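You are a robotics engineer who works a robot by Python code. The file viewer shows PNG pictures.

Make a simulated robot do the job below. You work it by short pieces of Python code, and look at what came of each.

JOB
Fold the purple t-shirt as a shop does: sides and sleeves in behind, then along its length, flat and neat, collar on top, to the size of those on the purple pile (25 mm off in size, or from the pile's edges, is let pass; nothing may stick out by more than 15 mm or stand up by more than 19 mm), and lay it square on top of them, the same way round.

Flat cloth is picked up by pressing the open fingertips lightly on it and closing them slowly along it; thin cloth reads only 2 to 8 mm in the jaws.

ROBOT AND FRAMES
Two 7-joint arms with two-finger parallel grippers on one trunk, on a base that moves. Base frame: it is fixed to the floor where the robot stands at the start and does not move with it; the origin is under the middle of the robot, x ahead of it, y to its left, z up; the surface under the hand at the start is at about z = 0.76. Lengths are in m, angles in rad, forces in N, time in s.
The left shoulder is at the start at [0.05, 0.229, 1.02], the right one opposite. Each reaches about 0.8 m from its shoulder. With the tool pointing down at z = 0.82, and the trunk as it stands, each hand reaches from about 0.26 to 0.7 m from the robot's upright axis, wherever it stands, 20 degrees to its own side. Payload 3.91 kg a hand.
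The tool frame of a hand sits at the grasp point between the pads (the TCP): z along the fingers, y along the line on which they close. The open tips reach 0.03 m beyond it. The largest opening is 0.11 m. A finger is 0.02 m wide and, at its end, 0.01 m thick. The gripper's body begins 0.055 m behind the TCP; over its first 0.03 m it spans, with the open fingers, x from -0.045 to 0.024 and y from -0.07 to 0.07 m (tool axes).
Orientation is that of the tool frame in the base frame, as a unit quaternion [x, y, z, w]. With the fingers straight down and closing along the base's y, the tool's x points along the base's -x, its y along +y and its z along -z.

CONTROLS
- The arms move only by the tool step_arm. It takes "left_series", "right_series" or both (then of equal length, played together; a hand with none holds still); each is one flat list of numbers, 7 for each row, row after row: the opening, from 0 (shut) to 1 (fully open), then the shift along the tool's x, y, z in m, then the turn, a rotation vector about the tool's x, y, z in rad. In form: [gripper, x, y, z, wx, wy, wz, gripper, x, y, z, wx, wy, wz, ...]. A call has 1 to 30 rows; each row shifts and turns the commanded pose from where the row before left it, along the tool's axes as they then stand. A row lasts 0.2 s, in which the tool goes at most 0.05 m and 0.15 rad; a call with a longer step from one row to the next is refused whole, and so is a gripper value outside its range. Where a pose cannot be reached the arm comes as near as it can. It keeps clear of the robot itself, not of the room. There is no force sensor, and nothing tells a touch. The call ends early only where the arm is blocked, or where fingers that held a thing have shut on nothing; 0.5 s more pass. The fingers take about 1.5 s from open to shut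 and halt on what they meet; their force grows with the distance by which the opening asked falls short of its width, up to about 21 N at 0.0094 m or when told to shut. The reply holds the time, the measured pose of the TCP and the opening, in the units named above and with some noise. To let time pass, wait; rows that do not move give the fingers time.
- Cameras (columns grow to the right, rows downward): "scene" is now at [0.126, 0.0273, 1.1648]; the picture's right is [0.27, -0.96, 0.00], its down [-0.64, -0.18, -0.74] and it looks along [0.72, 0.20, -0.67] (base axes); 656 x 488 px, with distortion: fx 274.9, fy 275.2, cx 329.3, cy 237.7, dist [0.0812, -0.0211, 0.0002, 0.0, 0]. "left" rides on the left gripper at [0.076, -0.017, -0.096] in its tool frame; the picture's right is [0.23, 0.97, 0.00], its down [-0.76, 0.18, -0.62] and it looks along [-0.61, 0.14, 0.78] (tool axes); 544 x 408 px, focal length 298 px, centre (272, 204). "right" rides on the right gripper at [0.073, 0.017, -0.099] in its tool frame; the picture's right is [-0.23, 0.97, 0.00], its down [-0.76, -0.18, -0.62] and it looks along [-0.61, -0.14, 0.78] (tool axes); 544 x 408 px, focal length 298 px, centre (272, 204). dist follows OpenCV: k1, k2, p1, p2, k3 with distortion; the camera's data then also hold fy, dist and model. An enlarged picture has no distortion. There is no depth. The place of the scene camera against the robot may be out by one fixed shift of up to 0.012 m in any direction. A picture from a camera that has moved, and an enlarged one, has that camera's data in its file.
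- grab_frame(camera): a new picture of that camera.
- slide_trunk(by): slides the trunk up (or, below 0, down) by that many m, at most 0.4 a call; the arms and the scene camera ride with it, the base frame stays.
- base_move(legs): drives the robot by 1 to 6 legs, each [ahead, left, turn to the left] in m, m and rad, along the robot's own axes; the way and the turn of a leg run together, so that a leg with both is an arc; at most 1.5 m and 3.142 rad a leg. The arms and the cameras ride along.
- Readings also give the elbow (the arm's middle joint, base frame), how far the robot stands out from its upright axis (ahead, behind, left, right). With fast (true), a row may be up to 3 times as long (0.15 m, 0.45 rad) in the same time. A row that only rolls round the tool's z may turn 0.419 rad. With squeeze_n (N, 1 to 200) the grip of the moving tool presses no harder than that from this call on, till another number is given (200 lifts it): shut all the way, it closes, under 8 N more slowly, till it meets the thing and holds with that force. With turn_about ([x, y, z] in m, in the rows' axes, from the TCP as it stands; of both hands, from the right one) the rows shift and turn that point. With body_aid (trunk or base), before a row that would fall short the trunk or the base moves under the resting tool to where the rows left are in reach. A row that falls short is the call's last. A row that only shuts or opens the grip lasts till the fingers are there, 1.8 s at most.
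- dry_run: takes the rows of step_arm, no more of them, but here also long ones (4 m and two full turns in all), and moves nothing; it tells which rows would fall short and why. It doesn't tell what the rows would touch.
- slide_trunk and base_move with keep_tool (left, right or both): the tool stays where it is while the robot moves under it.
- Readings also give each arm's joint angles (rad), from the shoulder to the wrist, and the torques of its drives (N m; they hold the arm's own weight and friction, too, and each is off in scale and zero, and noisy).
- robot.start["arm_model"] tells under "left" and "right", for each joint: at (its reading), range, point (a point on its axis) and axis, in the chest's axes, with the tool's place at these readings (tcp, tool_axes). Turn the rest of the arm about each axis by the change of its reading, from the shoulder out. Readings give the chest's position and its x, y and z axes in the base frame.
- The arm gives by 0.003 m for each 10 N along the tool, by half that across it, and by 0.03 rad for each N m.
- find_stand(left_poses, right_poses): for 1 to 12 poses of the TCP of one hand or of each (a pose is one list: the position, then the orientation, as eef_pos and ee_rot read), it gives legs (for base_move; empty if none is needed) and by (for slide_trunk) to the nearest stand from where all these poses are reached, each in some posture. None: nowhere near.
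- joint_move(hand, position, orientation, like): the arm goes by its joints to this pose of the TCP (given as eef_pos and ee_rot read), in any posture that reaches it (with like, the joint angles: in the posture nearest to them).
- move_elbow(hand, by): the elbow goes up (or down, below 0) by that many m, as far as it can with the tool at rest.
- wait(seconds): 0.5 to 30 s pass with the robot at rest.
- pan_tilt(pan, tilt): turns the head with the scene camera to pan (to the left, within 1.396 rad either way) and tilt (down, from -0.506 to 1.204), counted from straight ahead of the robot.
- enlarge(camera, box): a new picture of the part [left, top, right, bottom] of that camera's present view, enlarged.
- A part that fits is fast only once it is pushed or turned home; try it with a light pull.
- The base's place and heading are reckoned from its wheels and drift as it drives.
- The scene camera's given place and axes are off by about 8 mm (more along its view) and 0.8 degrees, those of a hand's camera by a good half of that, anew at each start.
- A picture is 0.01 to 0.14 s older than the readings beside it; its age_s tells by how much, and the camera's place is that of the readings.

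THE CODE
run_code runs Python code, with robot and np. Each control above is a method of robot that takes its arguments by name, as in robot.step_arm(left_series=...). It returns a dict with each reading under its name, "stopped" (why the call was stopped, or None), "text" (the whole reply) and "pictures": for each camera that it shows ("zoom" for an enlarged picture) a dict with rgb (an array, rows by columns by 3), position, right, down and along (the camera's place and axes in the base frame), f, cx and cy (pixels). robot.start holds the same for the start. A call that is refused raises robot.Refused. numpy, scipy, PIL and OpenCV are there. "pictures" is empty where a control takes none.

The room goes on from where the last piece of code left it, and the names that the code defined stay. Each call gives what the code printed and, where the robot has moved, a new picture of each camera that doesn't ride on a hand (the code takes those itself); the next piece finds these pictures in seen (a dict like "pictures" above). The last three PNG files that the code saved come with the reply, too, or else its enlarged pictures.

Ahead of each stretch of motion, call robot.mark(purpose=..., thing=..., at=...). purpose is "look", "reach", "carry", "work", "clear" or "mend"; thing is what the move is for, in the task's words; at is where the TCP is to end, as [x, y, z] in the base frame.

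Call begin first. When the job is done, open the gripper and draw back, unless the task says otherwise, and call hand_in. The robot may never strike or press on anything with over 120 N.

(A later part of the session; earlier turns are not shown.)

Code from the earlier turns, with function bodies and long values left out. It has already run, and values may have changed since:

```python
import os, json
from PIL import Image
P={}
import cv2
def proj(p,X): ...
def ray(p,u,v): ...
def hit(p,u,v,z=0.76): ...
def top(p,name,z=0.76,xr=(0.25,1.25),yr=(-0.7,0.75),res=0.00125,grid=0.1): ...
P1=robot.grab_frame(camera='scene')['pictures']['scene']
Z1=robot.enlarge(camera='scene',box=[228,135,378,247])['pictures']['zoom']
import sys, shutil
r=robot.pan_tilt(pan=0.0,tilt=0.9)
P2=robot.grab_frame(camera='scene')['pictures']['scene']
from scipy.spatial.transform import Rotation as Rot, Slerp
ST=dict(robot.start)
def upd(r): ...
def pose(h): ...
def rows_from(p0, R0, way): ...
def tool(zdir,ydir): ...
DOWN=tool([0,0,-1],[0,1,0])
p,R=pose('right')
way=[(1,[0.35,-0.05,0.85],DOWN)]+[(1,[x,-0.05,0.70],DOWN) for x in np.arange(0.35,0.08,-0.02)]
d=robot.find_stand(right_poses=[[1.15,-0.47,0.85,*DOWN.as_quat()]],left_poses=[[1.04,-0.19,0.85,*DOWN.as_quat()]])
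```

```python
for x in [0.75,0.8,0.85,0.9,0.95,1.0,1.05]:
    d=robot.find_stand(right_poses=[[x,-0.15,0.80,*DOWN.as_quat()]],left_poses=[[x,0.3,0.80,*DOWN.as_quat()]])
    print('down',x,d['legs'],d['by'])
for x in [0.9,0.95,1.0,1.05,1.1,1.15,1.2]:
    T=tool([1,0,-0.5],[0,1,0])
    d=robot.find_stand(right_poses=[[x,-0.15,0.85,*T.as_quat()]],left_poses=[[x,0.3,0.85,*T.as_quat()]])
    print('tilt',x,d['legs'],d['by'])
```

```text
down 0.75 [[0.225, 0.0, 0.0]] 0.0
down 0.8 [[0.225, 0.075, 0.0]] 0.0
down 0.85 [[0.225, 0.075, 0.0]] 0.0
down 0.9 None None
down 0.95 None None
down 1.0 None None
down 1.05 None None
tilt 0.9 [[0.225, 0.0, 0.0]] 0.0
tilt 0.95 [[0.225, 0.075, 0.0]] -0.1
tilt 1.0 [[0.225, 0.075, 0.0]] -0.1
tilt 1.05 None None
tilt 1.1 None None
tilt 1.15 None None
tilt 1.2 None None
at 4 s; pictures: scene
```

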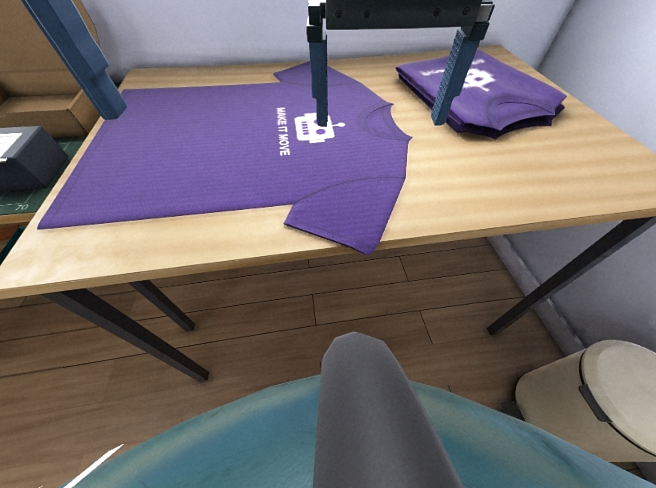

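```python
import re
AM=robot.start['arm_model']
def fk(h,q,full=False):
    m=AM[h]; R=Rot.identity(); t=np.zeros(3); pts=[];axs=[]
    for i in range(7):
        a=R.apply(m['axis'][i]); a/=np.linalg.norm(a); pt=R.apply(m['point'][i])+t
        pts.append(pt);axs.append(a)
        Ri=Rot.from_rotvec(a*(q[i]-m['at'][i])); R=Ri*R; t=Ri.apply(t-pt)+pt
    p=R.apply(m['tcp'])+t; Q=R*Rot.from_matrix(np.array(m['tool_axes']).T)
    return (p,Q,np.array(pts),np.array(axs)) if full else (p,Q)
for h in['left','right']:
    p,Q,pts,axs=fk(h,np.zeros(7),True); print(h,p.round(3),Q.as_matrix().round(2).T.tolist()); print(pts.round(3).tolist()); print(axs.round(2).tolist())
def probe(h,R1,y,z,xs,pre):
    p,R=pose(h)
    way=pre+[(0,[x,y,z],R1) for x in xs]
    d=robot.dry_run(**{h+'_series':rows_from(p,R,way)})
    t=d['text']; m=re.search(r'\(row (\d+): ([^;]*); short by ([\d.]+)',t)
    if m:
        i=int(m.group(1))-1-len(pre); return (round(xs[i],3) if i>=0 else 'pre',m.group(2),m.group(3))
    return t
xs=list(np.arange(0.26,0.02,-0.01))
for z in [0.5,0.6,0.7,0.76,0.85,0.95]:
    for nm,R1 in [('back45',tool([-1,0.3,-1],[0,1,0])),('back60',tool([-1,0.5,-0.6],[0,1,0]))]:
        print(z,nm,probe('right',R1,-0.02,z,xs,[(0,[0.3,-0.05,0.9],DOWN),(0,[0.27,-0.02,z],R1)]))
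```

```text
left [ 0.05   0.229 -0.8  ] [[-1.0, 0.0, -0.0], [0.0, 1.0, -0.0], [0.0, -0.0, -1.0]]
[[0.05, 0.165, 0.0], [0.05, 0.229, -0.0], [0.05, 0.229, -0.093], [0.07, 0.229, -0.31], [0.05, 0.229, -0.406], [0.05, 0.229, -0.61], [0.05, 0.229, -0.665]]
[[0.0, -1.0, 0.0], [1.0, 0.0, 0.0], [-0.0, 0.0, 1.0], [-0.0, -1.0, -0.0], [-0.0, -0.0, 1.0], [-0.0, -1.0, -0.0], [-0.0, 0.0, 1.0]]
right [ 0.05  -0.229 -0.8  ] [[-1.0, 0.0, -0.0], [0.0, 1.0, -0.0], [0.0, -0.0, -1.0]]
[[0.05, -0.165, 0.0], [0.05, -0.229, 0.0], [0.05, -0.229, -0.093], [0.07, -0.229, -0.31], [0.05, -0.229, -0.406], [0.05, -0.229, -0.61], [0.05, -0.229, -0.665]]
[[0.0, -1.0, 0.0], [-1.0, 0.0, -0.0], [0.0, -0.0, -1.0], [-0.0, -1.0, 0.0], [0.0, -0.0, -1.0], [0.0, -1.0, 0.0], [0.0, -0.0, -1.0]]
0.5 back45 (np.float64(0.25), "the arm would meet the robot's body", '0.01')
0.5 back60 ('pre', "the arm would meet the robot's body", '0.021')
0.6 back45 (np.float64(0.25), "the arm would meet the robot's body", '0.006')
0.6 back60 (np.float64(0.26), "the arm would meet the robot's body", '0.009')
0.7 back45 (np.float64(0.14), "the arm would meet the robot's body", '0.008')
0.7 back60 (np.float64(0.15), "the arm would meet the robot's body", '0.011')
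0.76 back45 (np.float64(0.14), "the arm would meet the robot's body", '0.008')
0.76 back60 (np.float64(0.15), "the arm would meet the robot's body", '0.011')
0.85 back45 (np.float64(0.14), "the arm would meet the robot's body", '0.008')
0.85 back60 (np.float64(0.15), "the arm would meet the robot's body", '0.01')
0.95 back45 (np.float64(0.16), "the arm would meet the robot's body", '0.01')
0.95 back60 (np.float64(0.18), "the arm would meet the robot's body", '0.004')
at 4 s; pictures: scene
```

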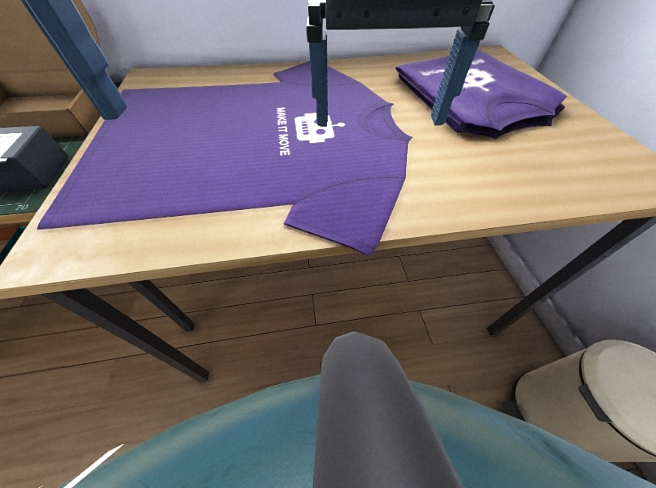

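```python
def crops(items,name,half=14,s=8,cols=6):
    tiles=[]
    for lab,p,(u,v) in items:
        M=np.array([[s,0,-(u-half)*s],[0,s,-(v-half)*s]],float)
        t=cv2.warpAffine(p['rgb'],M,(2*half*s,2*half*s),flags=cv2.INTER_CUBIC).copy()
        c=half*s
        for k in range(-half+2,half,2):
            L=6 if k%10 else 12
            cv2.line(t,(c+k*s,0),(c+k*s,L),(255,0,0),1); cv2.line(t,(0,c+k*s),(L,c+k*s),(255,0,0),1)
        cv2.drawMarker(t,(c,c),(0,255,0),cv2.MARKER_CROSS,12,1)
        cv2.putText(t,lab,(14,2*c-6),0,0.45,(255,255,0),1); cv2.rectangle(t,(0,0),(2*c-1,2*c-1),(0,0,0),1)
        tiles.append(t)
    while len(tiles)%cols: tiles.append(np.zeros_like(tiles[0]))
    Image.fromarray(np.vstack([np.hstack(tiles[i:i+cols]) for i in range(0,len(tiles),cols)])).save(name)
PICS={'S0':P['scene'],'S1':P1,'S2':P2,'L0':P['left'],'R0':P['right']}
OBS={'S0':{'hemN':(154,243.5),'slvNlo':(350.5,281.5),'armN':(362,263),'shN':(487.5,259),'colN':(498.5,219),'colF':(479.5,182),'slvFlo':(363.5,141),'slvFtip':(402,133),'tabFL':(102,287)},
'S1':{'slvNlo':(133,383),'armN':(146,351),'shN':(269,273),'colF':(239.5,209),'tabFR':(471,224),'tabBR':(311,150),'ant':(192,241)},
'S2':{'hemN':(37,228),'slvNlo':(284,223.5),'armN':(292,204),'shN':(405.5,177),'colN':(412,137),'colF':(393.5,103.5),'slvFlo':(273.5,73.5),'tabBR':(500,45),'tabBL':(129.5,68),'ant':(341,124.5),'hemF':(122.5,90)},
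'L0':{'hemN':(427,154.5),'tabFL':(479,76)},
'R0':{'slvNlo':(412.5,61),'armN':(398,108),'shN':(234,192),'colN':(237,260.5)}}
it=[(f'{k}:{n}',PICS[k],uv) for k in OBS for n,uv in OBS[k].items()]
crops(it[:18],'c1.png'); crops(it[18:],'c2.png')
```

```text
at 4 s; pictures: c1.png, c2.png
```

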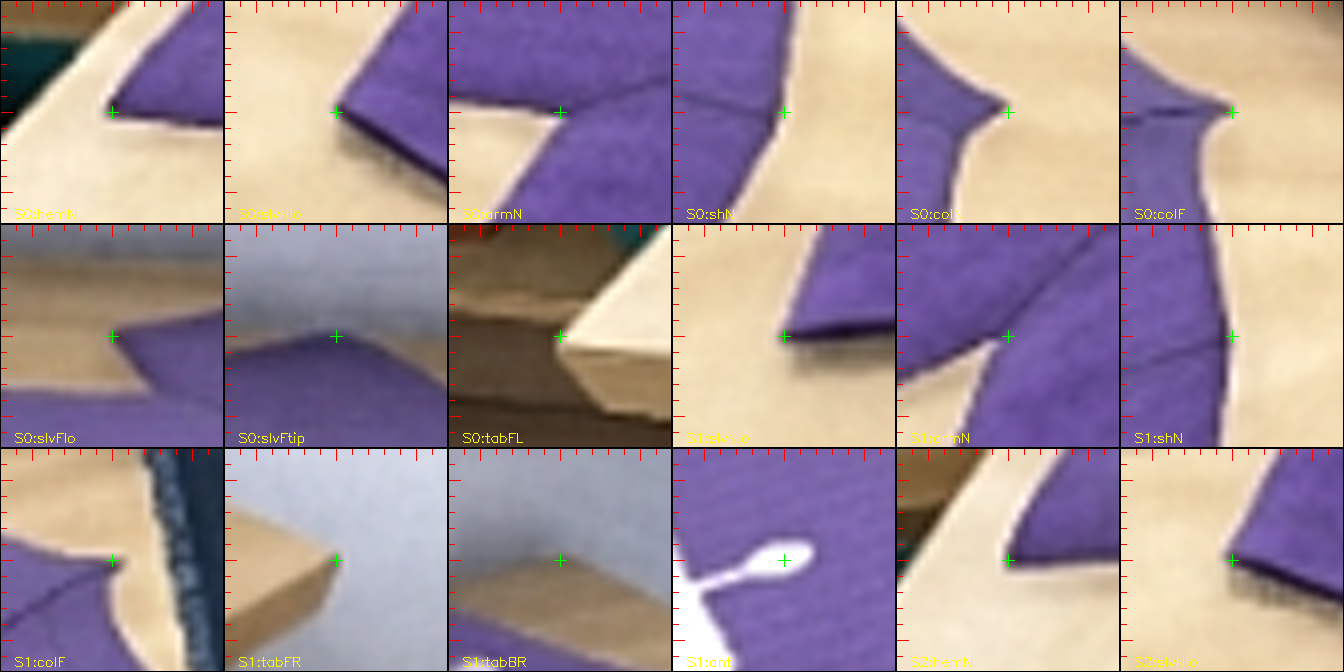

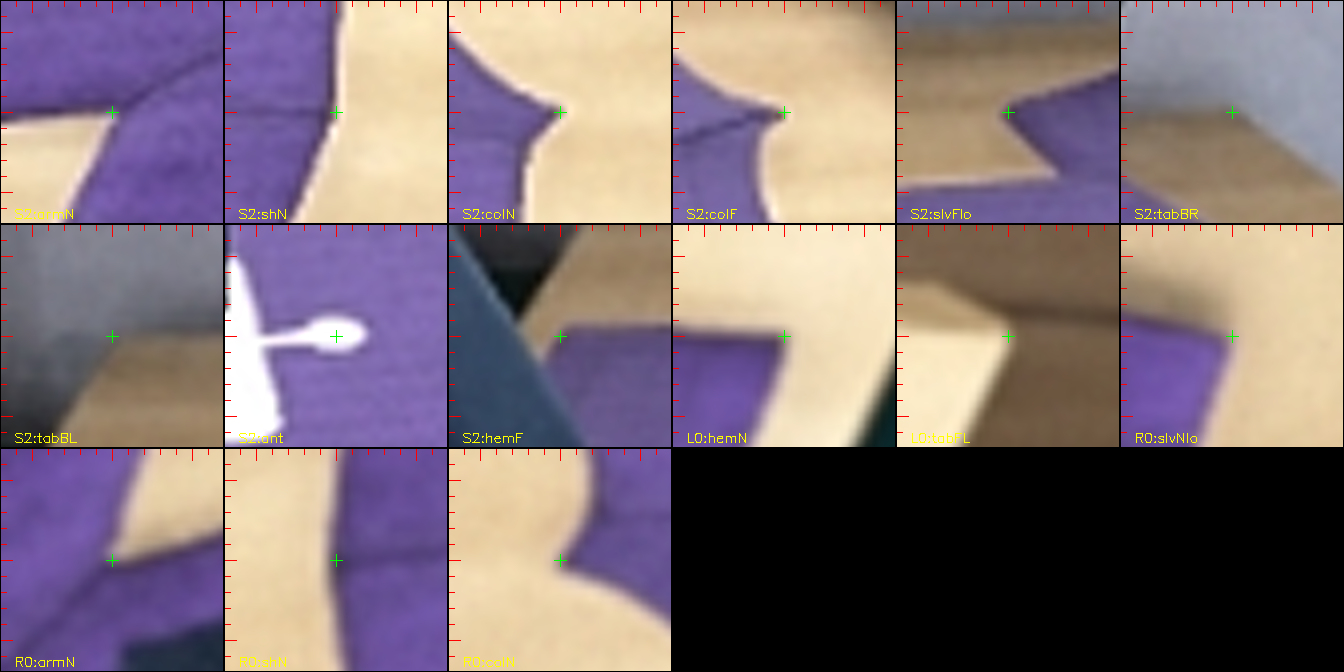

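```python
OBS={'S0':{'hemN':(153.4,244),'slvNlo':(350.7,281.2),'armN':(362.5,263.2),'shN':(486.5,259.5),'colN':(498.6,218.3),'colF':(480,181.7),'slvFlo':(363.3,141),'slvFtip':(402.3,132.2),'tabFL':(101.6,288.5)},
'S1':{'slvNlo':(132.8,383.2),'armN':(145.5,351),'shN':(268.6,273),'colF':(240.7,209.3),'tabFR':(471.5,224),'tabBR':(311.5,149),'ant':(191.6,240.6)},
'S2':{'hemN':(36.8,228.8),'slvNlo':(283.7,223.2),'armN':(292.6,204.2),'shN':(405.2,177.5),'colN':(412.4,137),'colF':(393.8,103.8),'slvFlo':(273,73.4),'tabBR':(500.2,44.6),'tabBL':(129.8,68.2),'ant':(341,124.3),'hemF':(122.6,89)},
'L0':{'hemN':(427.2,154.5),'tabFL':(479.2,75.8)},
'R0':{'slvNlo':(412.3,61.2),'armN':(398.2,108.2),'shN':(233.4,192.6),'colN':(236.5,261.3)}}
def fcorners(p,R,w,s):
    return np.array([p+R.apply([x,s*(w/2+y),0.03]) for x,y in[(0.01,0),(0.01,0.01),(-0.01,0.01),(-0.01,0)]])
def cropov(items,name,half=24,s=6,cols=4):
    tiles=[]
    for lab,p,pts in items:
        uv=proj(p,pts); u,v=np.round(uv.mean(0))
        M=np.array([[s,0,-(u-half)*s],[0,s,-(v-half)*s]],float)
        t=cv2.warpAffine(p['rgb'],M,(2*half*s,2*half*s),flags=cv2.INTER_CUBIC).copy()
        q=((uv-[u-half,v-half])*s).astype(int)
        for i,a in enumerate(q): cv2.circle(t,tuple(map(int,a)),2,[(255,0,0),(0,255,0),(255,255,0),(0,255,255)][i%4],-1)
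        cv2.putText(t,f'{lab} {u:.0f},{v:.0f}',(4,14),0,0.45,(255,255,0),1); tiles.append(t)
    while len(tiles)%cols: tiles.append(np.zeros_like(tiles[0]))
    Image.fromarray(np.vstack([np.hstack(tiles[i:i+cols]) for i in range(0,len(tiles),cols)])).save(name)
it=[]
for k,hs in [('S0',['left','right']),('S1',['right']),('S2',['left','right']),('L0',['left']),('R0',['right'])]:
    for h in hs:
        for s in(1,-1):
            c=fcorners(*pose(h),0.11,s); uv=proj(PICS[k],c).mean(0)
            if 0<uv[0]<650: it.append((f'{k} {h[0]}{s}',PICS[k],c))
cropov(it,'c1.png',cols=5,half=22)
```

```text
at 4 s; pictures: c1.png
```

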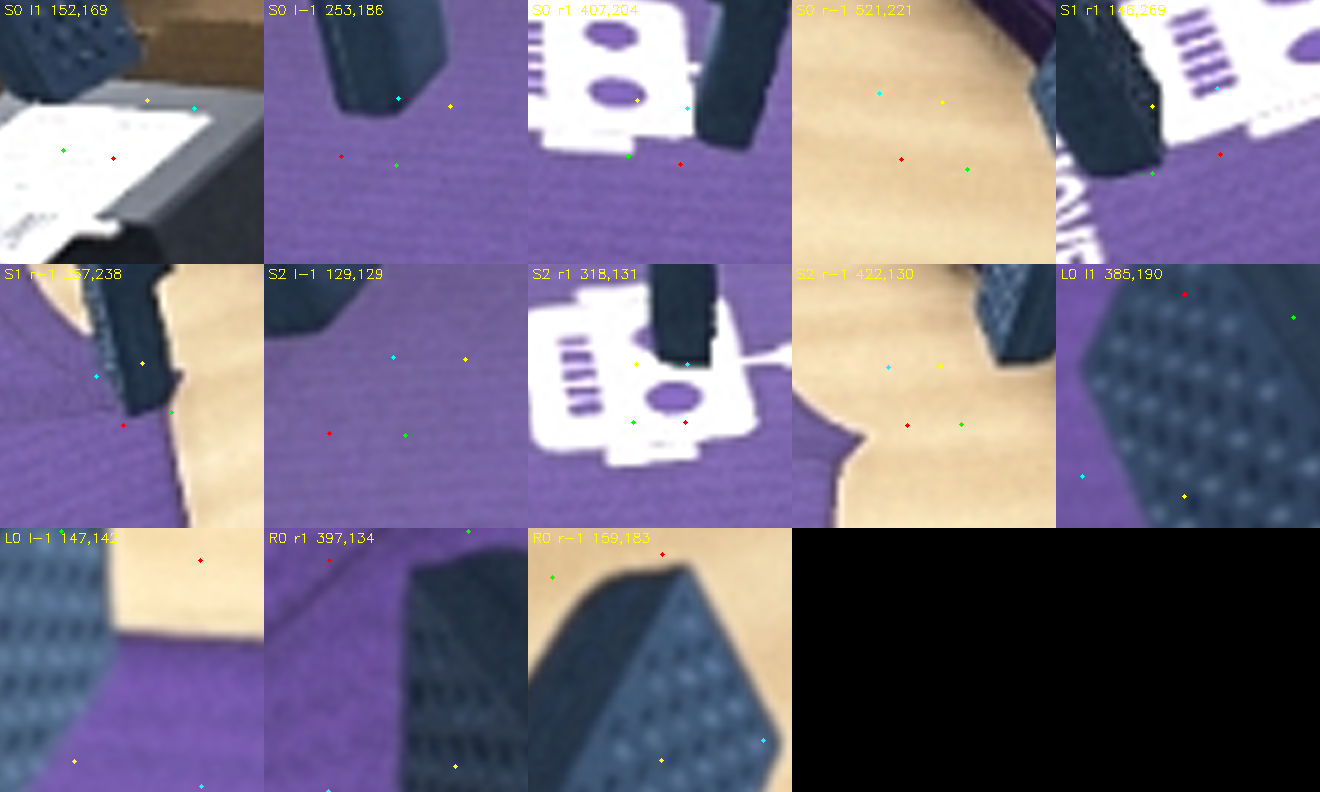

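```python
from scipy.optimize import least_squares
POSE0={h:pose(h) for h in('left','right')}
FO=[('S0','left',1,1,(142.5,164.2)),('S0','left',1,-1,(154.3,155.7)),('S0','left',-1,1,(243.7,182.3)),('S0','right',1,1,(422,207)),('S0','right',-1,1,(544.5,225)),
('S1','right',1,1,(143.8,274.2)),('S1','right',-1,1,(256.2,241.3)),('S2','right',1,1,(326.7,126)),('S2','right',-1,1,(434.3,124.8)),('S2','left',-1,1,(103.5,118.5)),
('L0','left',1,1,(385,153.5)),('L0','left',1,-1,(367,185.3)),('L0','left',-1,1,(142.5,103.5)),('L0','left',-1,-1,(144.8,140)),
('R0','right',1,1,(399.3,119)),('R0','right',1,-1,(398.5,156)),('R0','right',-1,1,(164,167)),('R0','right',-1,-1,(179,196.7))]
def adj(p,c,shift=np.zeros(3)):
    M=np.stack([p['right'],p['down'],p['along']],1); M=Rot.from_matrix(M).as_matrix()
    q=dict(p); q['position']=p['position']+M@c[:3]+shift
    M2=M@Rot.from_rotvec(c[3:6]).as_matrix(); q['right'],q['down'],q['along']=M2.T
    return q
names=sorted({n for k in OBS for n in OBS[k]})
init={n:np.mean([hit(PICS[k],*OBS[k][n])[:2] for k in OBS if n in OBS[k]],0) for n in names}
def unpack(x):
    return dict(S=x[0:6],L=x[6:12],R=x[12:18],sh=x[18:21],zt=x[21],fw=x[22],fz=x[23],fy=x[24],dl=x[25:28],dr=x[28:31],pts=x[31:].reshape(-1,2))
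def cams(U,k,p):
    if k[0]=='S': return adj(p,U['S'],U['sh'])
    return adj(p,U[k[0]],U['dl'] if k[0]=='L' else U['dr'])
def res(x):
    U=unpack(x); r=[]
    C={k:cams(U,k,PICS[k]) for k in PICS}
    for k in OBS:
        for n,uv in OBS[k].items():
            z=U['zt']+(0 if n.startswith('tab') else 0.003)
            r+=list((proj(C[k],[*U['pts'][names.index(n)],z])-uv)/0.5)
    for k,h,s,sx,uv in FO:
        p,R=POSE0[h]; X=p+U['d'+h[0]]+R.apply([sx*U['fw'],s*U['fy'],U['fz']])
        r+=list((proj(C[k],X)-uv)/1.2)
    r+=list(U['S'][:3]/[0.005,0.005,0.008])+list(U['S'][3:]/0.009)+list(U['sh']/0.006)
    for k in'LR': r+=list(U[k][:3]/0.003)+list(U[k][3:]/0.005)
    r+=list(U['dl']/0.002)+list(U['dr']/0.002)+[(U['zt']-0.76)/0.006,(U['fw']-0.009)/0.002,(U['fz']-0.03)/0.003,(U['fy']-0.055)/0.001]
    return np.array(r)
x0=np.r_[np.zeros(21),0.76,0.009,0.03,0.055,np.zeros(6),np.array([init[n] for n in names]).ravel()]
s=least_squares(res,x0,x_scale=0.005); U=unpack(s.x)
for k,v in U.items():
    if k!='pts': print(k,np.round(v,4))
print('rms',np.sqrt(np.mean(s.fun**2)),np.abs(s.fun).max())
PT={n:U['pts'][i] for i,n in enumerate(names)}
for n in names: print(n,PT[n].round(4))
```

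```text
S [-0.0013 -0.0022  0.0231 -0.0081 -0.0054 -0.0017]
L [ 0.0025  0.0085  0.0056 -0.006   0.0033  0.0043]
R [-0.0026 -0.0003  0.0024  0.0003 -0.0071 -0.0077]
sh [-0.0013  0.0031 -0.0005]
zt 0.7618
fw 0.0092
fz 0.0292
fy 0.0559
dl [0.0023 0.0004 0.0005]
dr [-0.0022 -0.0008 -0.0006]
rms 0.6540984134993774 2.8851660436931144
ant [ 0.7685 -0.0209]
armN [0.4976 0.0743]
colF [ 0.8634 -0.1608]
colN [ 0.7116 -0.184 ]
hemF [0.9247 0.565 ]
hemN [0.4357 0.4851]
shN [ 0.5714 -0.1449]
slvFlo [1.0412 0.178 ]
slvFtip [1.1447 0.0611]
slvNlo [0.45   0.0872]
tabBL [1.0606 0.6044]
tabBR [ 1.2424 -0.5636]
tabFL [0.3245 0.4902]
tabFR [ 0.5021 -0.6728]
at 4 s; pictures: none, as the robot has not moved
```

```python
CAL=U
def cal(p,cam):
    if cam=='scene': return adj(p,CAL['S'],CAL['sh'])
    return adj(p,CAL[cam[0].upper()])
TH=np.radians(8.75); EA=np.array([np.cos(TH),np.sin(TH),0]); EB=np.array([-np.sin(TH),np.cos(TH),0]); EZ=np.array([0,0,1.])
O=np.array([*(PT['tabFL']+PT['tabFR'])/2,0]); ZT=0.762
def W(a,b,h=0): return O+a*EA+b*EB+(ZT+h)*EZ
def T(X):
    X=np.asarray(X,float)
    if X.shape[-1]==2: X=np.r_[X,ZT]
    d=X-O; return np.stack([d@EA,d@EB,X[...,2]-ZT],-1)
for n in names: print(n,T(PT[n])[:2].round(4))
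print('robot',T([0.0024,0]))
def topT(p,name,h=0.003,ar=(-0.06,0.8),br=(-0.65,0.72),res=0.001,grid=0.05,marks=(),polys=()):
    As=np.arange(ar[1],ar[0],-res); Bs=np.arange(br[1],br[0],-res)
    A,B=np.meshgrid(As,Bs,indexing='ij')
    X=O+A[...,None]*EA+B[...,None]*EB+(ZT+h)*EZ
    uv=proj(p,X).astype(np.float32)
    im=cv2.remap(p['rgb'],uv[...,0],uv[...,1],cv2.INTER_CUBIC); raw=im.copy()
    px=lambda a,b:(int(round((br[1]-b)/res)),int(round((ar[1]-a)/res)))
    if grid:
        ov=im.copy()
        ga=np.arange(np.ceil(ar[0]/grid-1e-9)*grid,ar[1]+1e-9,grid); gb=np.arange(np.ceil(br[0]/grid-1e-9)*grid,br[1]+1e-9,grid)
        for a in ga: cv2.line(ov,px(a,br[1]),px(a,br[0]),(0,255,0),1)
        for b in gb: cv2.line(ov,px(ar[0],b),px(ar[1],b),(0,255,0),1)
        im=cv2.addWeighted(ov,0.25,im,0.75,0)
        for a in ga: cv2.putText(im,f'{a:.2f}',(2,px(a,0)[1]-2),0,0.4,(255,0,0),1)
        for b in gb: cv2.putText(im,f'{b:.2f}',(px(0,b)[0]+2,12),0,0.4,(255,0,0),1)
    for m in marks: cv2.drawMarker(im,px(m[0],m[1]),(255,255,0),cv2.MARKER_CROSS,12,1)
    for pl in polys: cv2.polylines(im,[np.array([px(q[0],q[1]) for q in pl])],True,(255,128,0),1)
    if name: Image.fromarray(im).save(name)
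    return raw
topT(cal(P2,'scene'),'t0.png')
Z3=robot.enlarge(camera='scene',box=[385,30,580,175])['pictures']['zoom']
Image.fromarray(Z3['rgb']).resize((1312,976),Image.LANCZOS).save('z3.png')
topT(cal(Z3,'scene'),'t1.png',h=0.038,ar=(0.2,0.76),br=(-0.62,-0.12),res=0.0006)
```

```text
ant [0.3618 0.0155]
armN [0.1086 0.1508]
colF [ 0.4342 -0.1372]
colN [ 0.2807 -0.137 ]
hemF [0.6053 0.5709]
hemN [0.1099 0.5663]
shN [ 0.1481 -0.0771]
slvFlo [0.6616 0.1707]
slvFtip [0.746  0.0394]
slvNlo [0.0635 0.1709]
tabBL [0.7456 0.5891]
tabBR [ 0.7476 -0.5929]
tabFL [0.0007 0.5882]
tabFR [-0.0007 -0.5882]
robot [-0.39223425  0.15275546  0.        ]
at 4 s; pictures: t0.png, z3.png, t1.png
```

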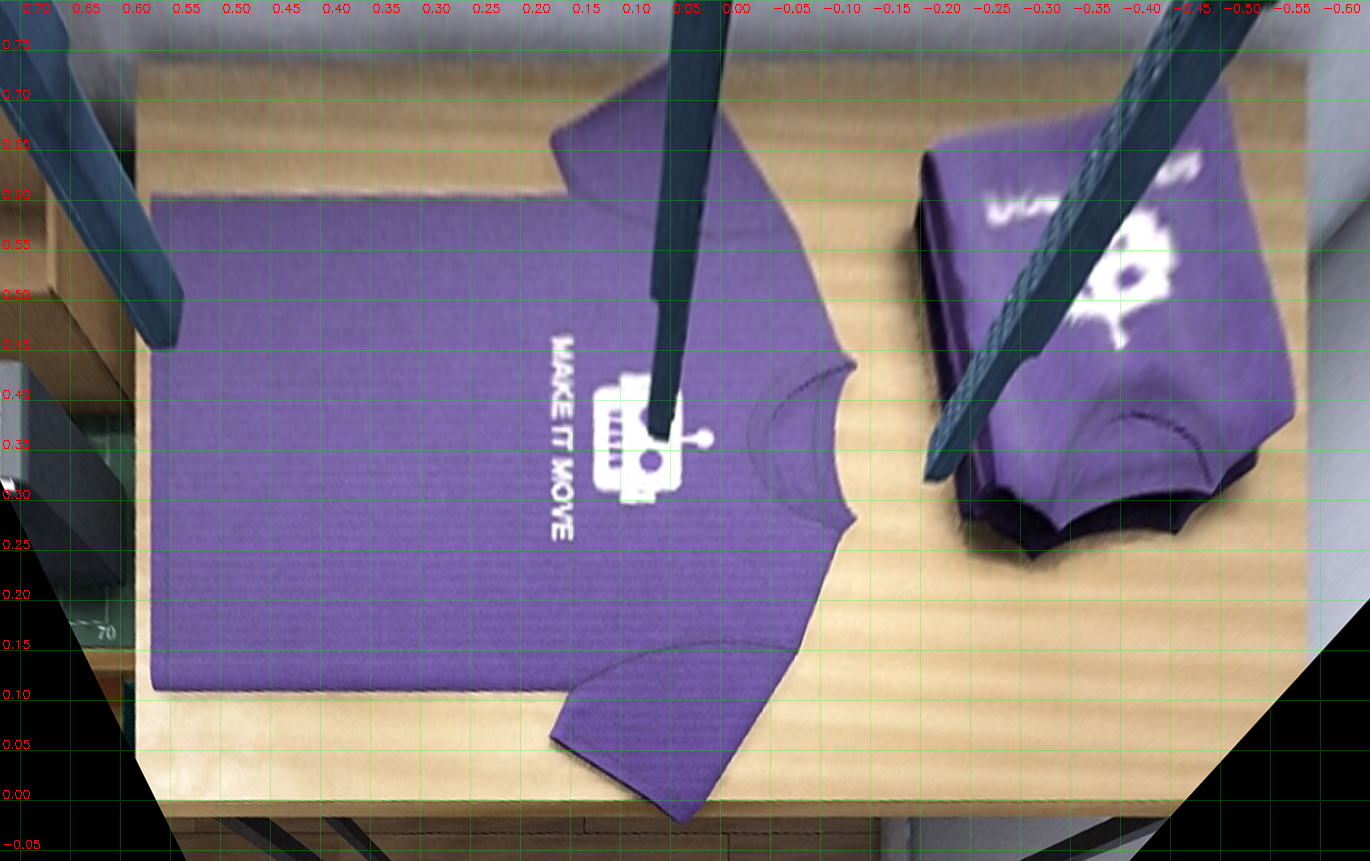

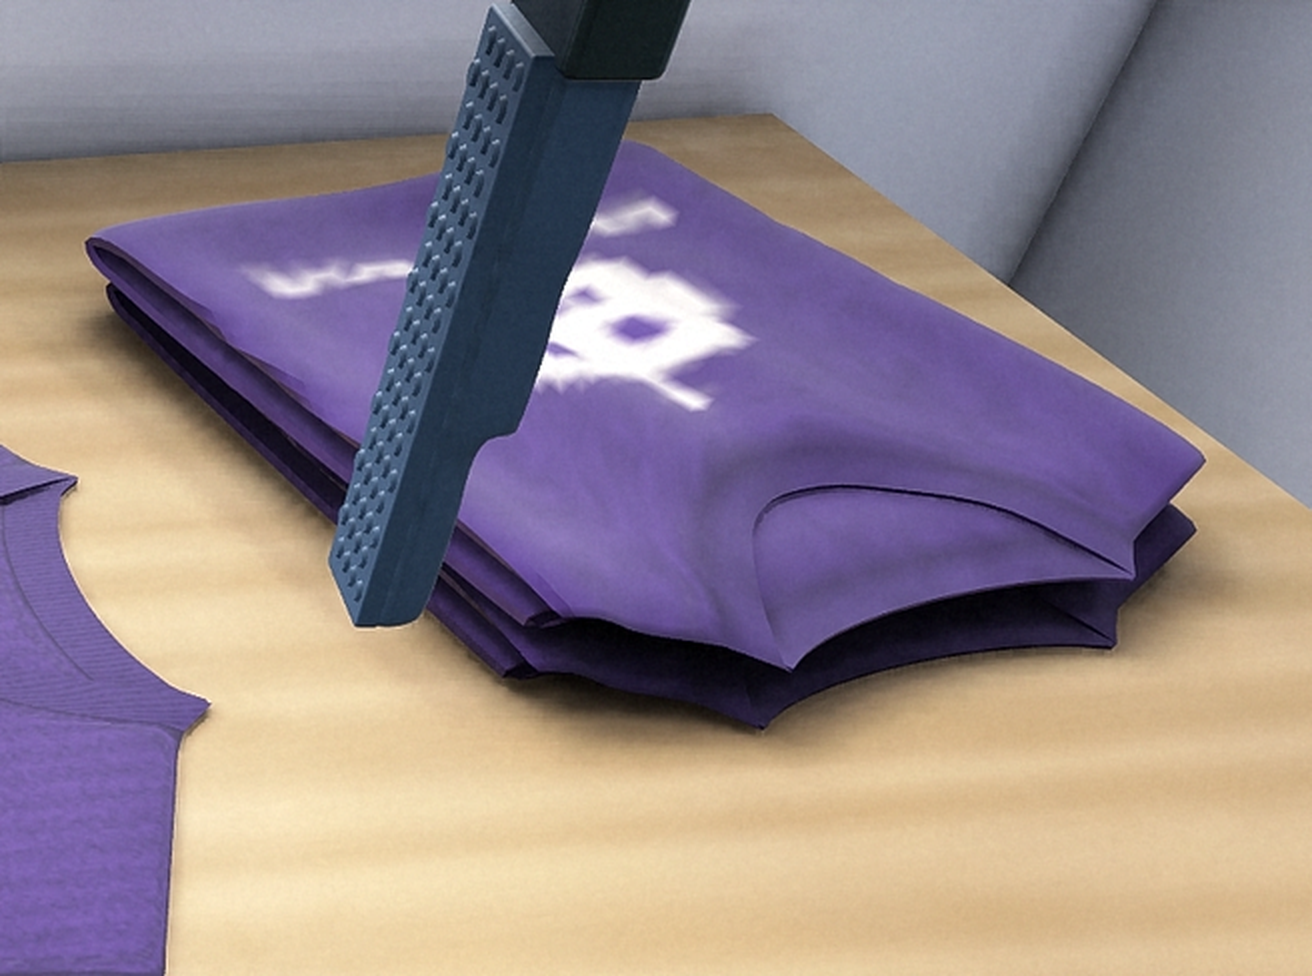

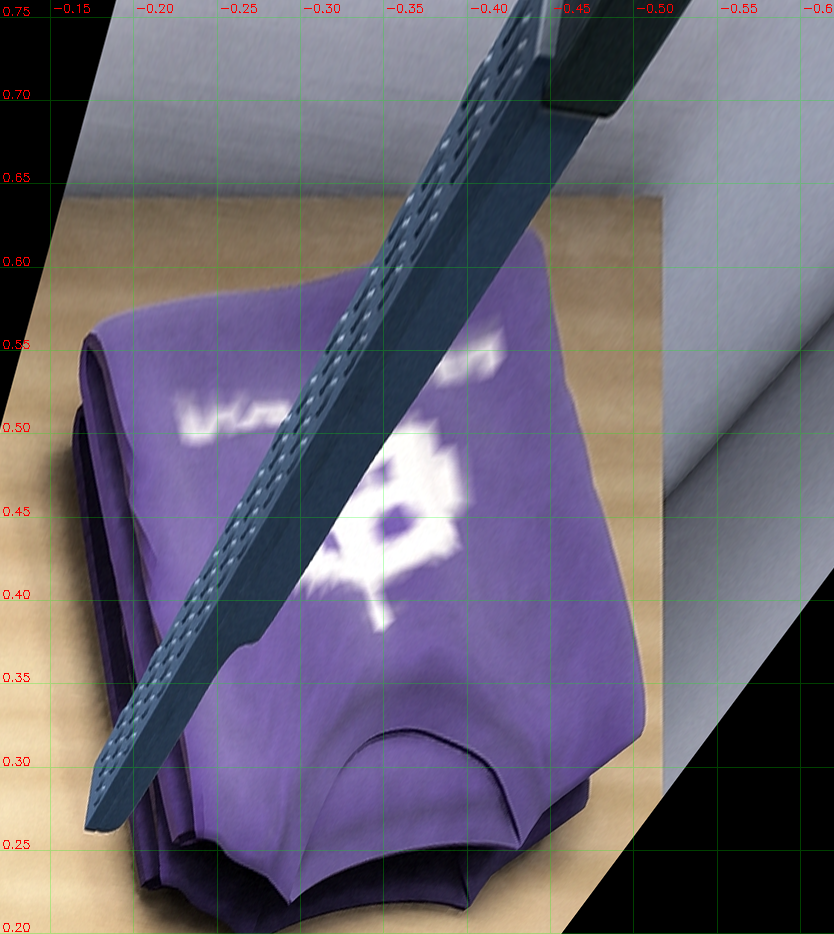

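```python
C0,C1,C2=cal(P['scene'],'scene'),cal(P1,'scene'),cal(P2,'scene')
f=lambda c,u,v,z:T(hit(c,u,v,z))[:2].round(3)
print('legFL foot',f(C0,234,416,0),f(C2,206,380,0),'legBL',f(C0,233,357,0))
print('legFR foot',f(C1,407,375,0),f(C2,491,333,0),f(C0,573,475,0))
print('wall/floor',f(C1,372,290,0),f(C1,440,350,0),f(C2,488,237,0),f(C2,565,355,0),f(C0,583,355,0),f(C0,640,460,0))
print('bin foot',f(C1,447,420,0),f(C1,490,468,0),f(C1,460,472,0),f(C2,505,410,0),f(C2,530,440,0))
print('bin lid z=.3',f(C1,468,355,.3),f(C1,570,395,.3),f(C1,495,336,.3),f(C1,535,425,.3))
def tri(obs):
    A=np.zeros((3,3));b=np.zeros(3)
    for c,(u,v) in obs:
        d=ray(c,u,v);M=np.eye(3)-np.outer(d,d);A+=M;b+=M@c['position']
    X=np.linalg.solve(A,b); return X,[np.round(proj(c,X)-uv,1) for c,uv in obs]
for z in (0.70,0.73,0.762,0.8,0.83):
    print(z,'mat corner',f(C0,157,228,z),'box bottom',f(C0,168,210,z),f(C0,189,190,z),'box top',f(C0,179,163,z),f(C0,156,186,z),'card',f(C0,203,151,z),f(C0,207,173,z))
CL=cal(P['left'],'left')
for z in (0.70,0.73,0.762): print(z,'table2 front edge',f(C0,60,219,z),f(C0,140,229,z),f(CL,470,188,z),f(CL,540,194,z),f(C2,10,213,z))
def probe2(h,R1,pts,pre):
    p,R=pose(h)
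    d=robot.dry_run(**{h+'_series':rows_from(p,R,pre+[(0,q,R1) for q in pts])})
    t=d['text']; m=re.search(r'\(row (\d+): ([^;]*); short by ([\d.]+)',t)
    if m:
        i=int(m.group(1))-1-len(pre); return (np.round(pts[i],3).tolist() if i>=0 else 'pre',m.group(2)[:40],m.group(3))
    return t
for (x,y) in [(0.22,-0.05),(0.18,-0.2),(0.26,-0.2),(0.30,-0.1),(0.1,-0.25),(0.0,-0.3),(0.15,-0.3),(0.0,-0.35),(0.25,-0.25),(0.25,-0.3)]:
    pts=[[x,y,z] for z in np.arange(0.75,0.24,-0.025)]
    print((x,y),probe2('right',tool([-0.2,0.3,-1],[0,1,0]),pts,[(0,[0.3,-0.2,0.8],DOWN)]))
```

```text
legFL foot [0.028 0.548] [0.028 0.551] legBL [0.225 0.635]
legFR foot [ 0.031 -0.555] [ 0.034 -0.558] [ 0.024 -0.55 ]
wall/floor [ 0.462 -0.775] [ 0.017 -0.765] [ 0.491 -0.789] [-0.077 -0.783] [ 0.432 -0.782] [ 0.094 -0.775]
bin foot [-0.162 -0.544] [-0.321 -0.535] [-0.27  -0.447] [-0.213 -0.469] [-0.296 -0.502]
bin lid z=.3 [-0.12  -0.606] [-0.355 -0.727] [-0.135 -0.748] [-0.33  -0.563]
0.7 mat corner [0.224 0.658] box bottom [0.297 0.673] [0.397 0.667] box top [0.547 0.779] [0.403 0.771] card [0.645 0.743] [0.498 0.66 ]
0.73 mat corner [0.193 0.626] box bottom [0.261 0.639] [0.354 0.634] box top [0.494 0.738] [0.36 0.73] card [0.586 0.705] [0.449 0.628]
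0.762 mat corner [0.159 0.591] box bottom [0.222 0.603] [0.308 0.598] box top [0.438 0.695] [0.314 0.688] card [0.522 0.664] [0.395 0.593]
0.8 mat corner [0.119 0.549] box bottom [0.176 0.561] [0.253 0.556] box top [0.371 0.643] [0.259 0.637] card [0.447 0.615] [0.332 0.551]
0.83 mat corner [0.088 0.517] box bottom [0.14  0.527] [0.21  0.523] box top [0.318 0.603] [0.215 0.597] card [0.387 0.577] [0.283 0.518]
0.7 table2 front edge [0.227 0.907] [0.215 0.695] [0.202 0.713] [0.207 0.851] [0.228 0.711]
0.73 table2 front edge [0.195 0.858] [0.185 0.66 ] [0.183 0.687] [0.187 0.815] [0.194 0.671]
0.762 table2 front edge [0.161 0.805] [0.152 0.623] [0.162 0.659] [0.165 0.777] [0.158 0.629]
(0.22, -0.05) ([0.22, -0.05, 0.6], "the arm would meet the robot's body", '0.023')
(0.18, -0.2) ([0.18, -0.2, 0.75], 'joint 4 at its end (1 is at the shoulder', '0.084')
(0.26, -0.2) ([0.26, -0.2, 0.45], "the arm would meet the robot's body", '0.014')
(0.3, -0.1) ([0.3, -0.1, 0.45], "the arm would meet the robot's body", '0.013')
(0.1, -0.25) ([0.1, -0.25, 0.75], 'joint 4 at its end (1 is at the shoulder', '0.177')
(0.0, -0.3) ([0.0, -0.3, 0.75], 'joint 4 at its end (1 is at the shoulder', '0.288')
(0.15, -0.3) ([0.15, -0.3, 0.75], 'joint 4 at its end (1 is at the shoulder', '0.14')
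(0.0, -0.35) ([0.0, -0.35, 0.75], 'joint 4 at its end (1 is at the shoulder', '0.304')
(0.25, -0.25) ([0.25, -0.25, 0.45], "the arm would meet the robot's body", '0.009')
(0.25, -0.3) ([0.25, -0.3, 0.35], 'joint 7 at its end (1 is at the shoulder', '0.011')
at 4 s; pictures: scene
```

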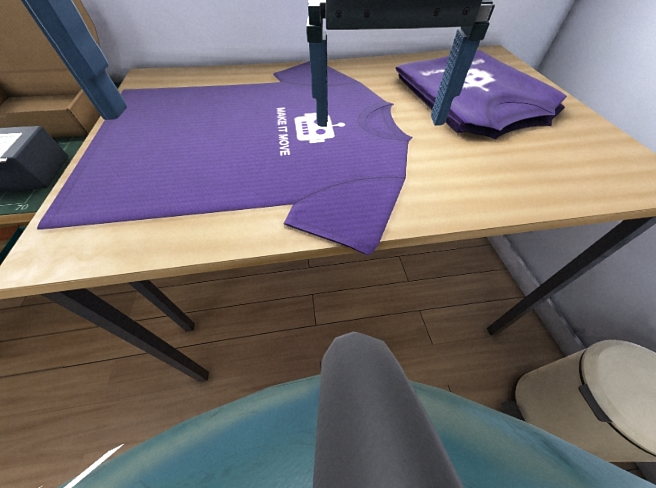

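```python
import io,contextlib
def pr(R1,pts,pre): return probe2('right',R1,[np.array(q) for q in pts],pre)
for z in (0.30,0.36):
  for x in (0.0,0.12,0.2):
    R1=tool([0,0.25,-1],[0,1,0])
    print('side',x,z,pr(R1,[[x,y,z] for y in np.arange(-0.42,-0.17,-(-0.01))],[(0,[0.4,-0.35,0.8],DOWN),(0,[0.3,-0.42,0.5],DOWN),(0,[x,-0.42,z+0.03],R1)]))
for y in (-0.05,-0.15,-0.22):
    R1=tool([-0.25,0.0,-1],[0,1,0])
    print('front',y,pr(R1,[[x,y,0.36] for x in np.arange(0.42,0.17,-0.01)],[(0,[0.42,-0.2,0.6],DOWN),(0,[0.42,y,0.4],R1)]))
for y in (0.0,-0.05,-0.09,-0.13):
  for z in (0.72,0.78,0.84,0.90):
    R1=tool([-1,0.3,-0.8],[0,1,0])
    print('col',y,z,pr(R1,[[x,y,z] for x in np.arange(0.2,0.075,-0.005)],[(0,[0.3,-0.05,0.9],DOWN),(0,[0.24,y,z],R1)]))
```

```text
side 0.0 0.3 ([0.0, -0.37, 0.3], "the arm would meet the robot's body", '0.006')
side 0.12 0.3 ([0.12, -0.35, 0.3], "the arm would meet the robot's body", '0.005')
side 0.2 0.3 ('pre', 'joint 7 at its end (1 is at the shoulder', '0.075')
side 0.0 0.36 ([0.0, -0.37, 0.36], "the arm would meet the robot's body", '0.006')
side 0.12 0.36 ([0.12, -0.35, 0.36], "the arm would meet the robot's body", '0.007')
side 0.2 0.36 ('pre', 'joint 7 at its end (1 is at the shoulder', '0.036')
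front -0.05 ('pre', 'the arm is stretched', '0.02')
front -0.15 ([0.42, -0.15, 0.36], 'the arm is stretched', '0.034')
front -0.22 ([0.42, -0.22, 0.36], 'joint 7 at its end (1 is at the shoulder', '0.028')
col 0.0 0.72 ([0.145, 0.0, 0.72], "the arm would meet the robot's body", '0.006')
col 0.0 0.78 ([0.145, 0.0, 0.78], "the arm would meet the robot's body", '0.005')
col 0.0 0.84 ([0.145, 0.0, 0.84], "the arm would meet the robot's body", '0.005')
col 0.0 0.9 ([0.17, 0.0, 0.9], "the arm would meet the robot's body", '0.003')
col -0.05 0.72 ([0.145, -0.05, 0.72], "the arm would meet the robot's body", '0.005')
col -0.05 0.78 ([0.145, -0.05, 0.78], "the arm would meet the robot's body", '0.005')
col -0.05 0.84 ([0.145, -0.05, 0.84], "the arm would meet the robot's body", '0.005')
col -0.05 0.9 ([0.165, -0.05, 0.9], "the arm would meet the robot's body", '0.007')
col -0.09 0.72 ([0.145, -0.09, 0.72], "the arm would meet the robot's body", '0.005')
col -0.09 0.78 ([0.145, -0.09, 0.78], "the arm would meet the robot's body", '0.005')
col -0.09 0.84 ([0.145, -0.09, 0.84], "the arm would meet the robot's body", '0.004')
col -0.09 0.9 ([0.145, -0.09, 0.9], "the arm would meet the robot's body", '0.007')
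col -0.13 0.72 ([0.125, -0.13, 0.72], "the arm would meet the robot's body", '0.004')
col -0.13 0.78 ([0.125, -0.13, 0.78], "the arm would meet the robot's body", '0.004')
col -0.13 0.84 ([0.125, -0.13, 0.84], "the arm would meet the robot's body", '0.004')
col -0.13 0.9 ([0.145, -0.13, 0.9], "the arm would meet the robot's body", '0.006')
at 4 s; pictures: scene
```

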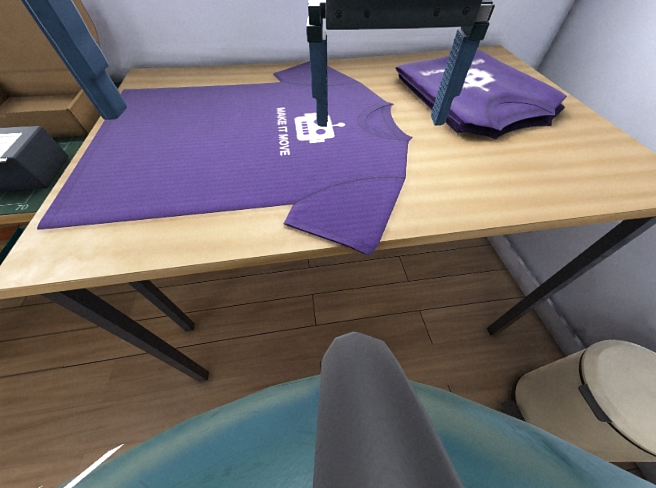

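```python
from scipy.interpolate import CubicSpline, PchipInterpolator
def Tdir(a,b,h): return a*EA+b*EB+h*EZ
def ori_side(tilt):   # closing across the shirt (a), camera to the left; tilt>0: fingers point away from the robot
    return tool(Tdir(np.sin(tilt),0,-np.cos(tilt)),Tdir(np.cos(tilt),0,np.sin(tilt)))
def tcp(a,b,h,R): return W(a,b,h)-R.apply([0,0,0.03])   # from fingertip place
print(ori_side(0).as_matrix().T.round(2))
def virt(way,stand,dz):
    # express world poses as if the robot stood at stand=(a,b,heading rel. table), trunk dz higher
    x,y,th=ST['robot x, y, heading']; Rv=Rot.from_euler('z',th-(TH+stand[2])); S=W(stand[0],stand[1]); S[2]=0
    return [(g,Rv.apply(np.asarray(p)-S)+[x,y,-dz],Rv*R) for g,p,R in way]
def dry(wl=None,wr=None):
    kw={}
    if wl: kw['left_series']=rows_from(*pose('left'),wl)
    if wr: kw['right_series']=rows_from(*pose('right'),wr)
    return robot.dry_run(**kw)['text']
def plan1(b):
    k=[(0.212,0.08,0),(0.212,0,0),(0.25,0.08,0),(0.40,0.26,0),(0.25,0.14,0.2),(0.075,0.02,0.45),(0.04,0.09,0.45),(0.355,0.08,0),(0.355,0,0),(0.13,0.26,0),(0.36,0.02,-0.2)]
    return [(0.4,tcp(a,b,h,ori_side(t)),ori_side(t)) for a,h,t in k]
for st,dz in [((-0.24,0.235,0),0.10),((-0.22,0.235,0),0.12),((-0.24,0.235,0),0.05)]:
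    print(st,dz,dry(virt(plan1(0.549),st,dz),virt(plan1(-0.078),st,dz)))
```

```text
[[-0.15  0.99  0.  ]
 [ 0.99  0.15  0.  ]
 [ 0.    0.   -1.  ]]
(-0.24, 0.235, 0) 0.1 left hand would fall short: row 7, 8, 11 (row 7: joint 4 at its end (1 is at the shoulder); short by 0.066 m and 0.0 rad; the last pose is in reach with the trunk moved by -0.05 m; with body_aid the robot looks for a place from which the rows are in reach)
right hand would fall short: row 7, 8 (row 7: joint 4 at its end (1 is at the shoulder); short by 0.067 m and 0.0 rad; the last pose is in reach with the trunk moved by -0.05 m; with body_aid the robot looks for a place from which the rows are in reach)
(-0.22, 0.235, 0) 0.12 left hand would fall short: row 7, 8 (row 7: joint 4 at its end (1 is at the shoulder); short by 0.067 m and 0.0 rad; another posture of the arm reaches the last pose; with body_aid the robot looks for a place from which the rows are in reach)
right hand would fall short: row 7, 8 (row 7: joint 4 at its end (1 is at the shoulder); short by 0.069 m and 0.0 rad; another posture of the arm reaches the last pose; with body_aid the robot looks for a place from which the rows are in reach)
(-0.24, 0.235, 0) 0.05 left hand would fall short: row 4, 6, 7, 8 (row 4: the arm is stretched; short by 0.015 m and 0.0 rad; another posture of the arm reaches the last pose; with body_aid the robot looks for a place from which the rows are in reach)
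right hand would fall short: row 4, 6, 7, 8 (row 4: the arm is stretched; short by 0.012 m and 0.0 rad; another posture of the arm reaches the last pose; with body_aid the robot looks for a place from which the rows are in reach)
at 4 s; pictures: scene
```

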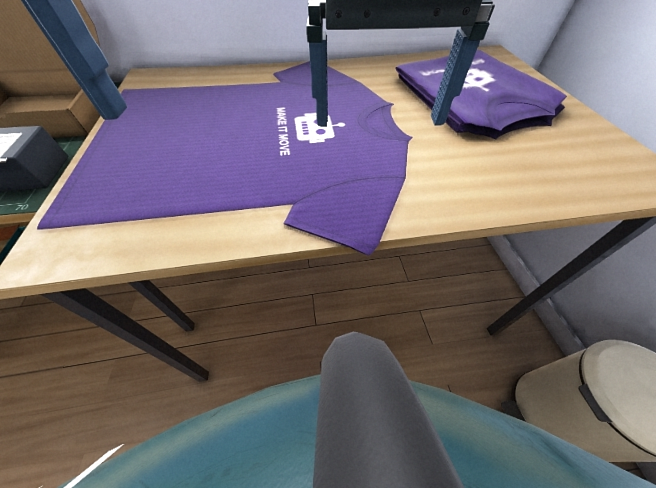

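```python
def leg_to(a,b,hd=0.0):
    x,y,th=ST['robot x, y, heading']; G=W(a,b); dth=TH+hd-th
    d=Rot.from_euler('z',-th).apply([G[0]-x,G[1]-y,0])[:2]
    if abs(dth)>1e-6:
        V=np.array([[np.sin(dth),-(1-np.cos(dth))],[1-np.cos(dth),np.sin(dth)]])/dth; d=np.linalg.solve(V,d)
    return [float(d[0]),float(d[1]),float(dth)]
def show():
    x,y,th=ST['robot x, y, heading']
    print('t',ST['t'],'robot',T([x,y])[:2].round(4),round(th-TH,4),'chest z',ST['chest position'][2])
    for h in('left','right'):
        p,R=pose(h); print(h,'tip',T(p+R.apply([0,0,0.03])).round(4),'w',ST[h+'_gripper_width'],'q',ST[h+'_joint angles'],'tau',ST[h+'_joint torques'])
robot.mark(purpose="reach",thing="purple t-shirt",at=W(0.212,-0.078,0.03).round(3).tolist())
L=leg_to(-0.24,0.235); print(L)
r=upd(robot.base_move(legs=[L])); print(r['stopped'])
r=upd(robot.slide_trunk(by=0.10)); print(r['stopped'])
r=upd(robot.pan_tilt(pan=0.0,tilt=0.76))
show()
def snap(cam):
    r=robot.grab_frame(camera=cam); return r['pictures'][cam]
P3=snap('scene'); topT(cal(P3,'scene'),'t0.png')
```

```text
[0.1454705819680714, 0.09390511008221618, 0.15671630954950383]
None
None
t 8.7 robot [-0.2469  0.2345] 0.0023 chest z 1.1196
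left tip [0.0987 0.4661 0.3523] w 0.11 q [2.581, 0.923, -2.035, 1.995, 2.243, -1.696, 0.97] tau [8.02, -3.46, 5.15, -3.14, 0.13, -0.01, -0.03]
right tip [0.1725 0.1889 0.3095] w 0.11 q [2.091, 0.386, -1.672, 1.656, -1.091, 1.625, -1.881] tau [13.52, 0.47, 5.36, -2.45, 0.06, -0.05, 0.0]
at 9 s; pictures: scene, t0.png
```

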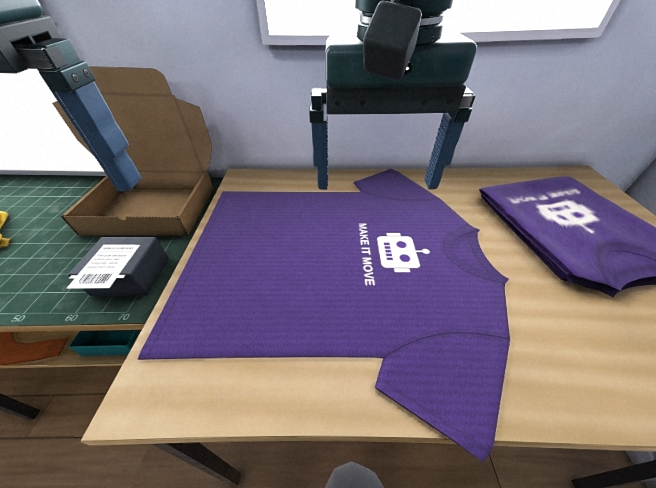

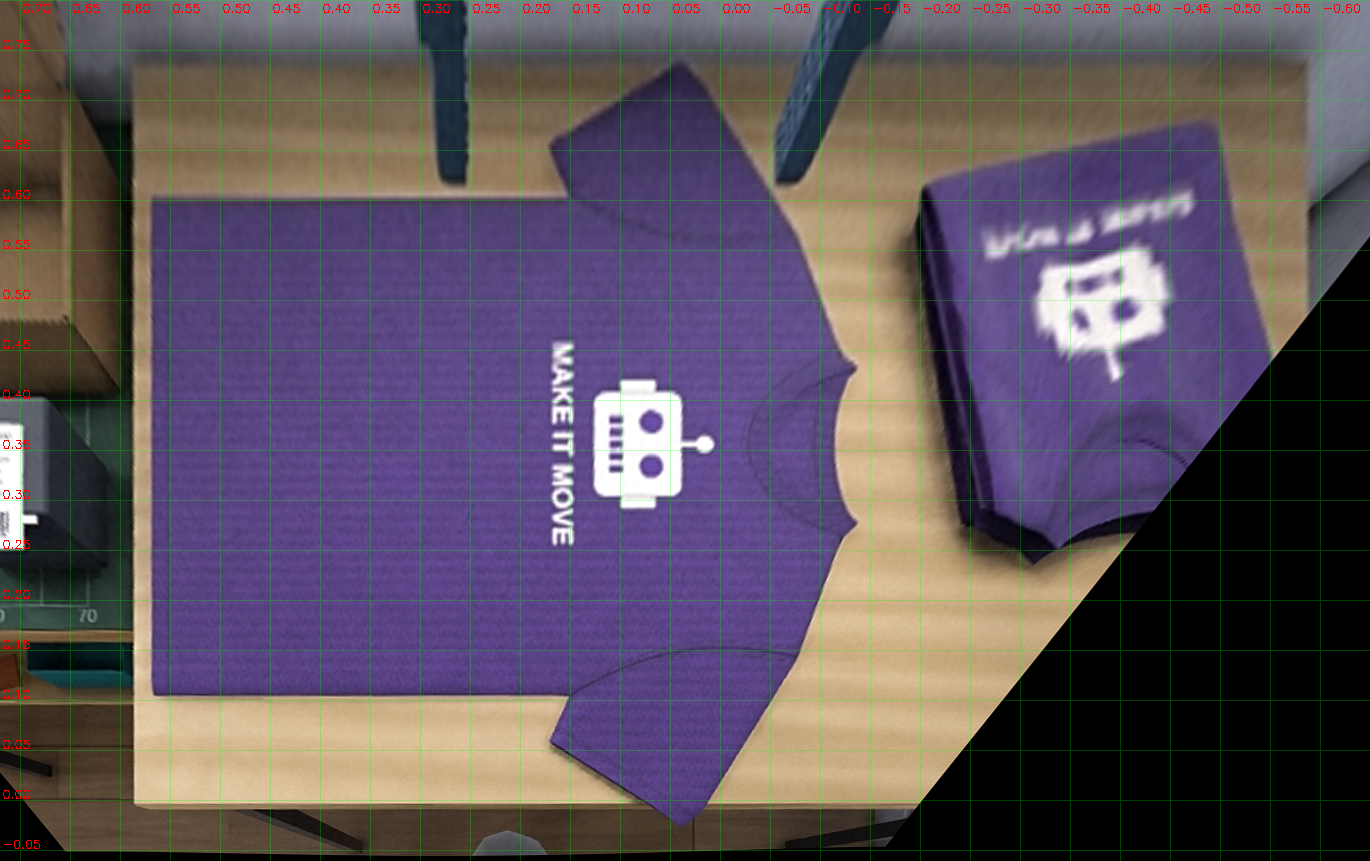

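```python
O_old=O.copy(); O=O-0.0042*EA
Z4=robot.enlarge(camera='scene',box=[470,165,656,304])['pictures']['zoom']
Image.fromarray(Z4['rgb']).resize((1312,978),Image.LANCZOS).save('z4.png')
print(Z4['rgb'].shape,Z3['rgb'].shape,Z1['rgb'].shape)
PL0=snap('left');PR0=snap('right')
Image.fromarray(np.hstack([PL0['rgb'],PR0['rgb']])).save('h.png')
```

```text
(489, 656, 3) (489, 656, 3) (489, 656, 3)
at 9 s; pictures: z4.png, h.png
```

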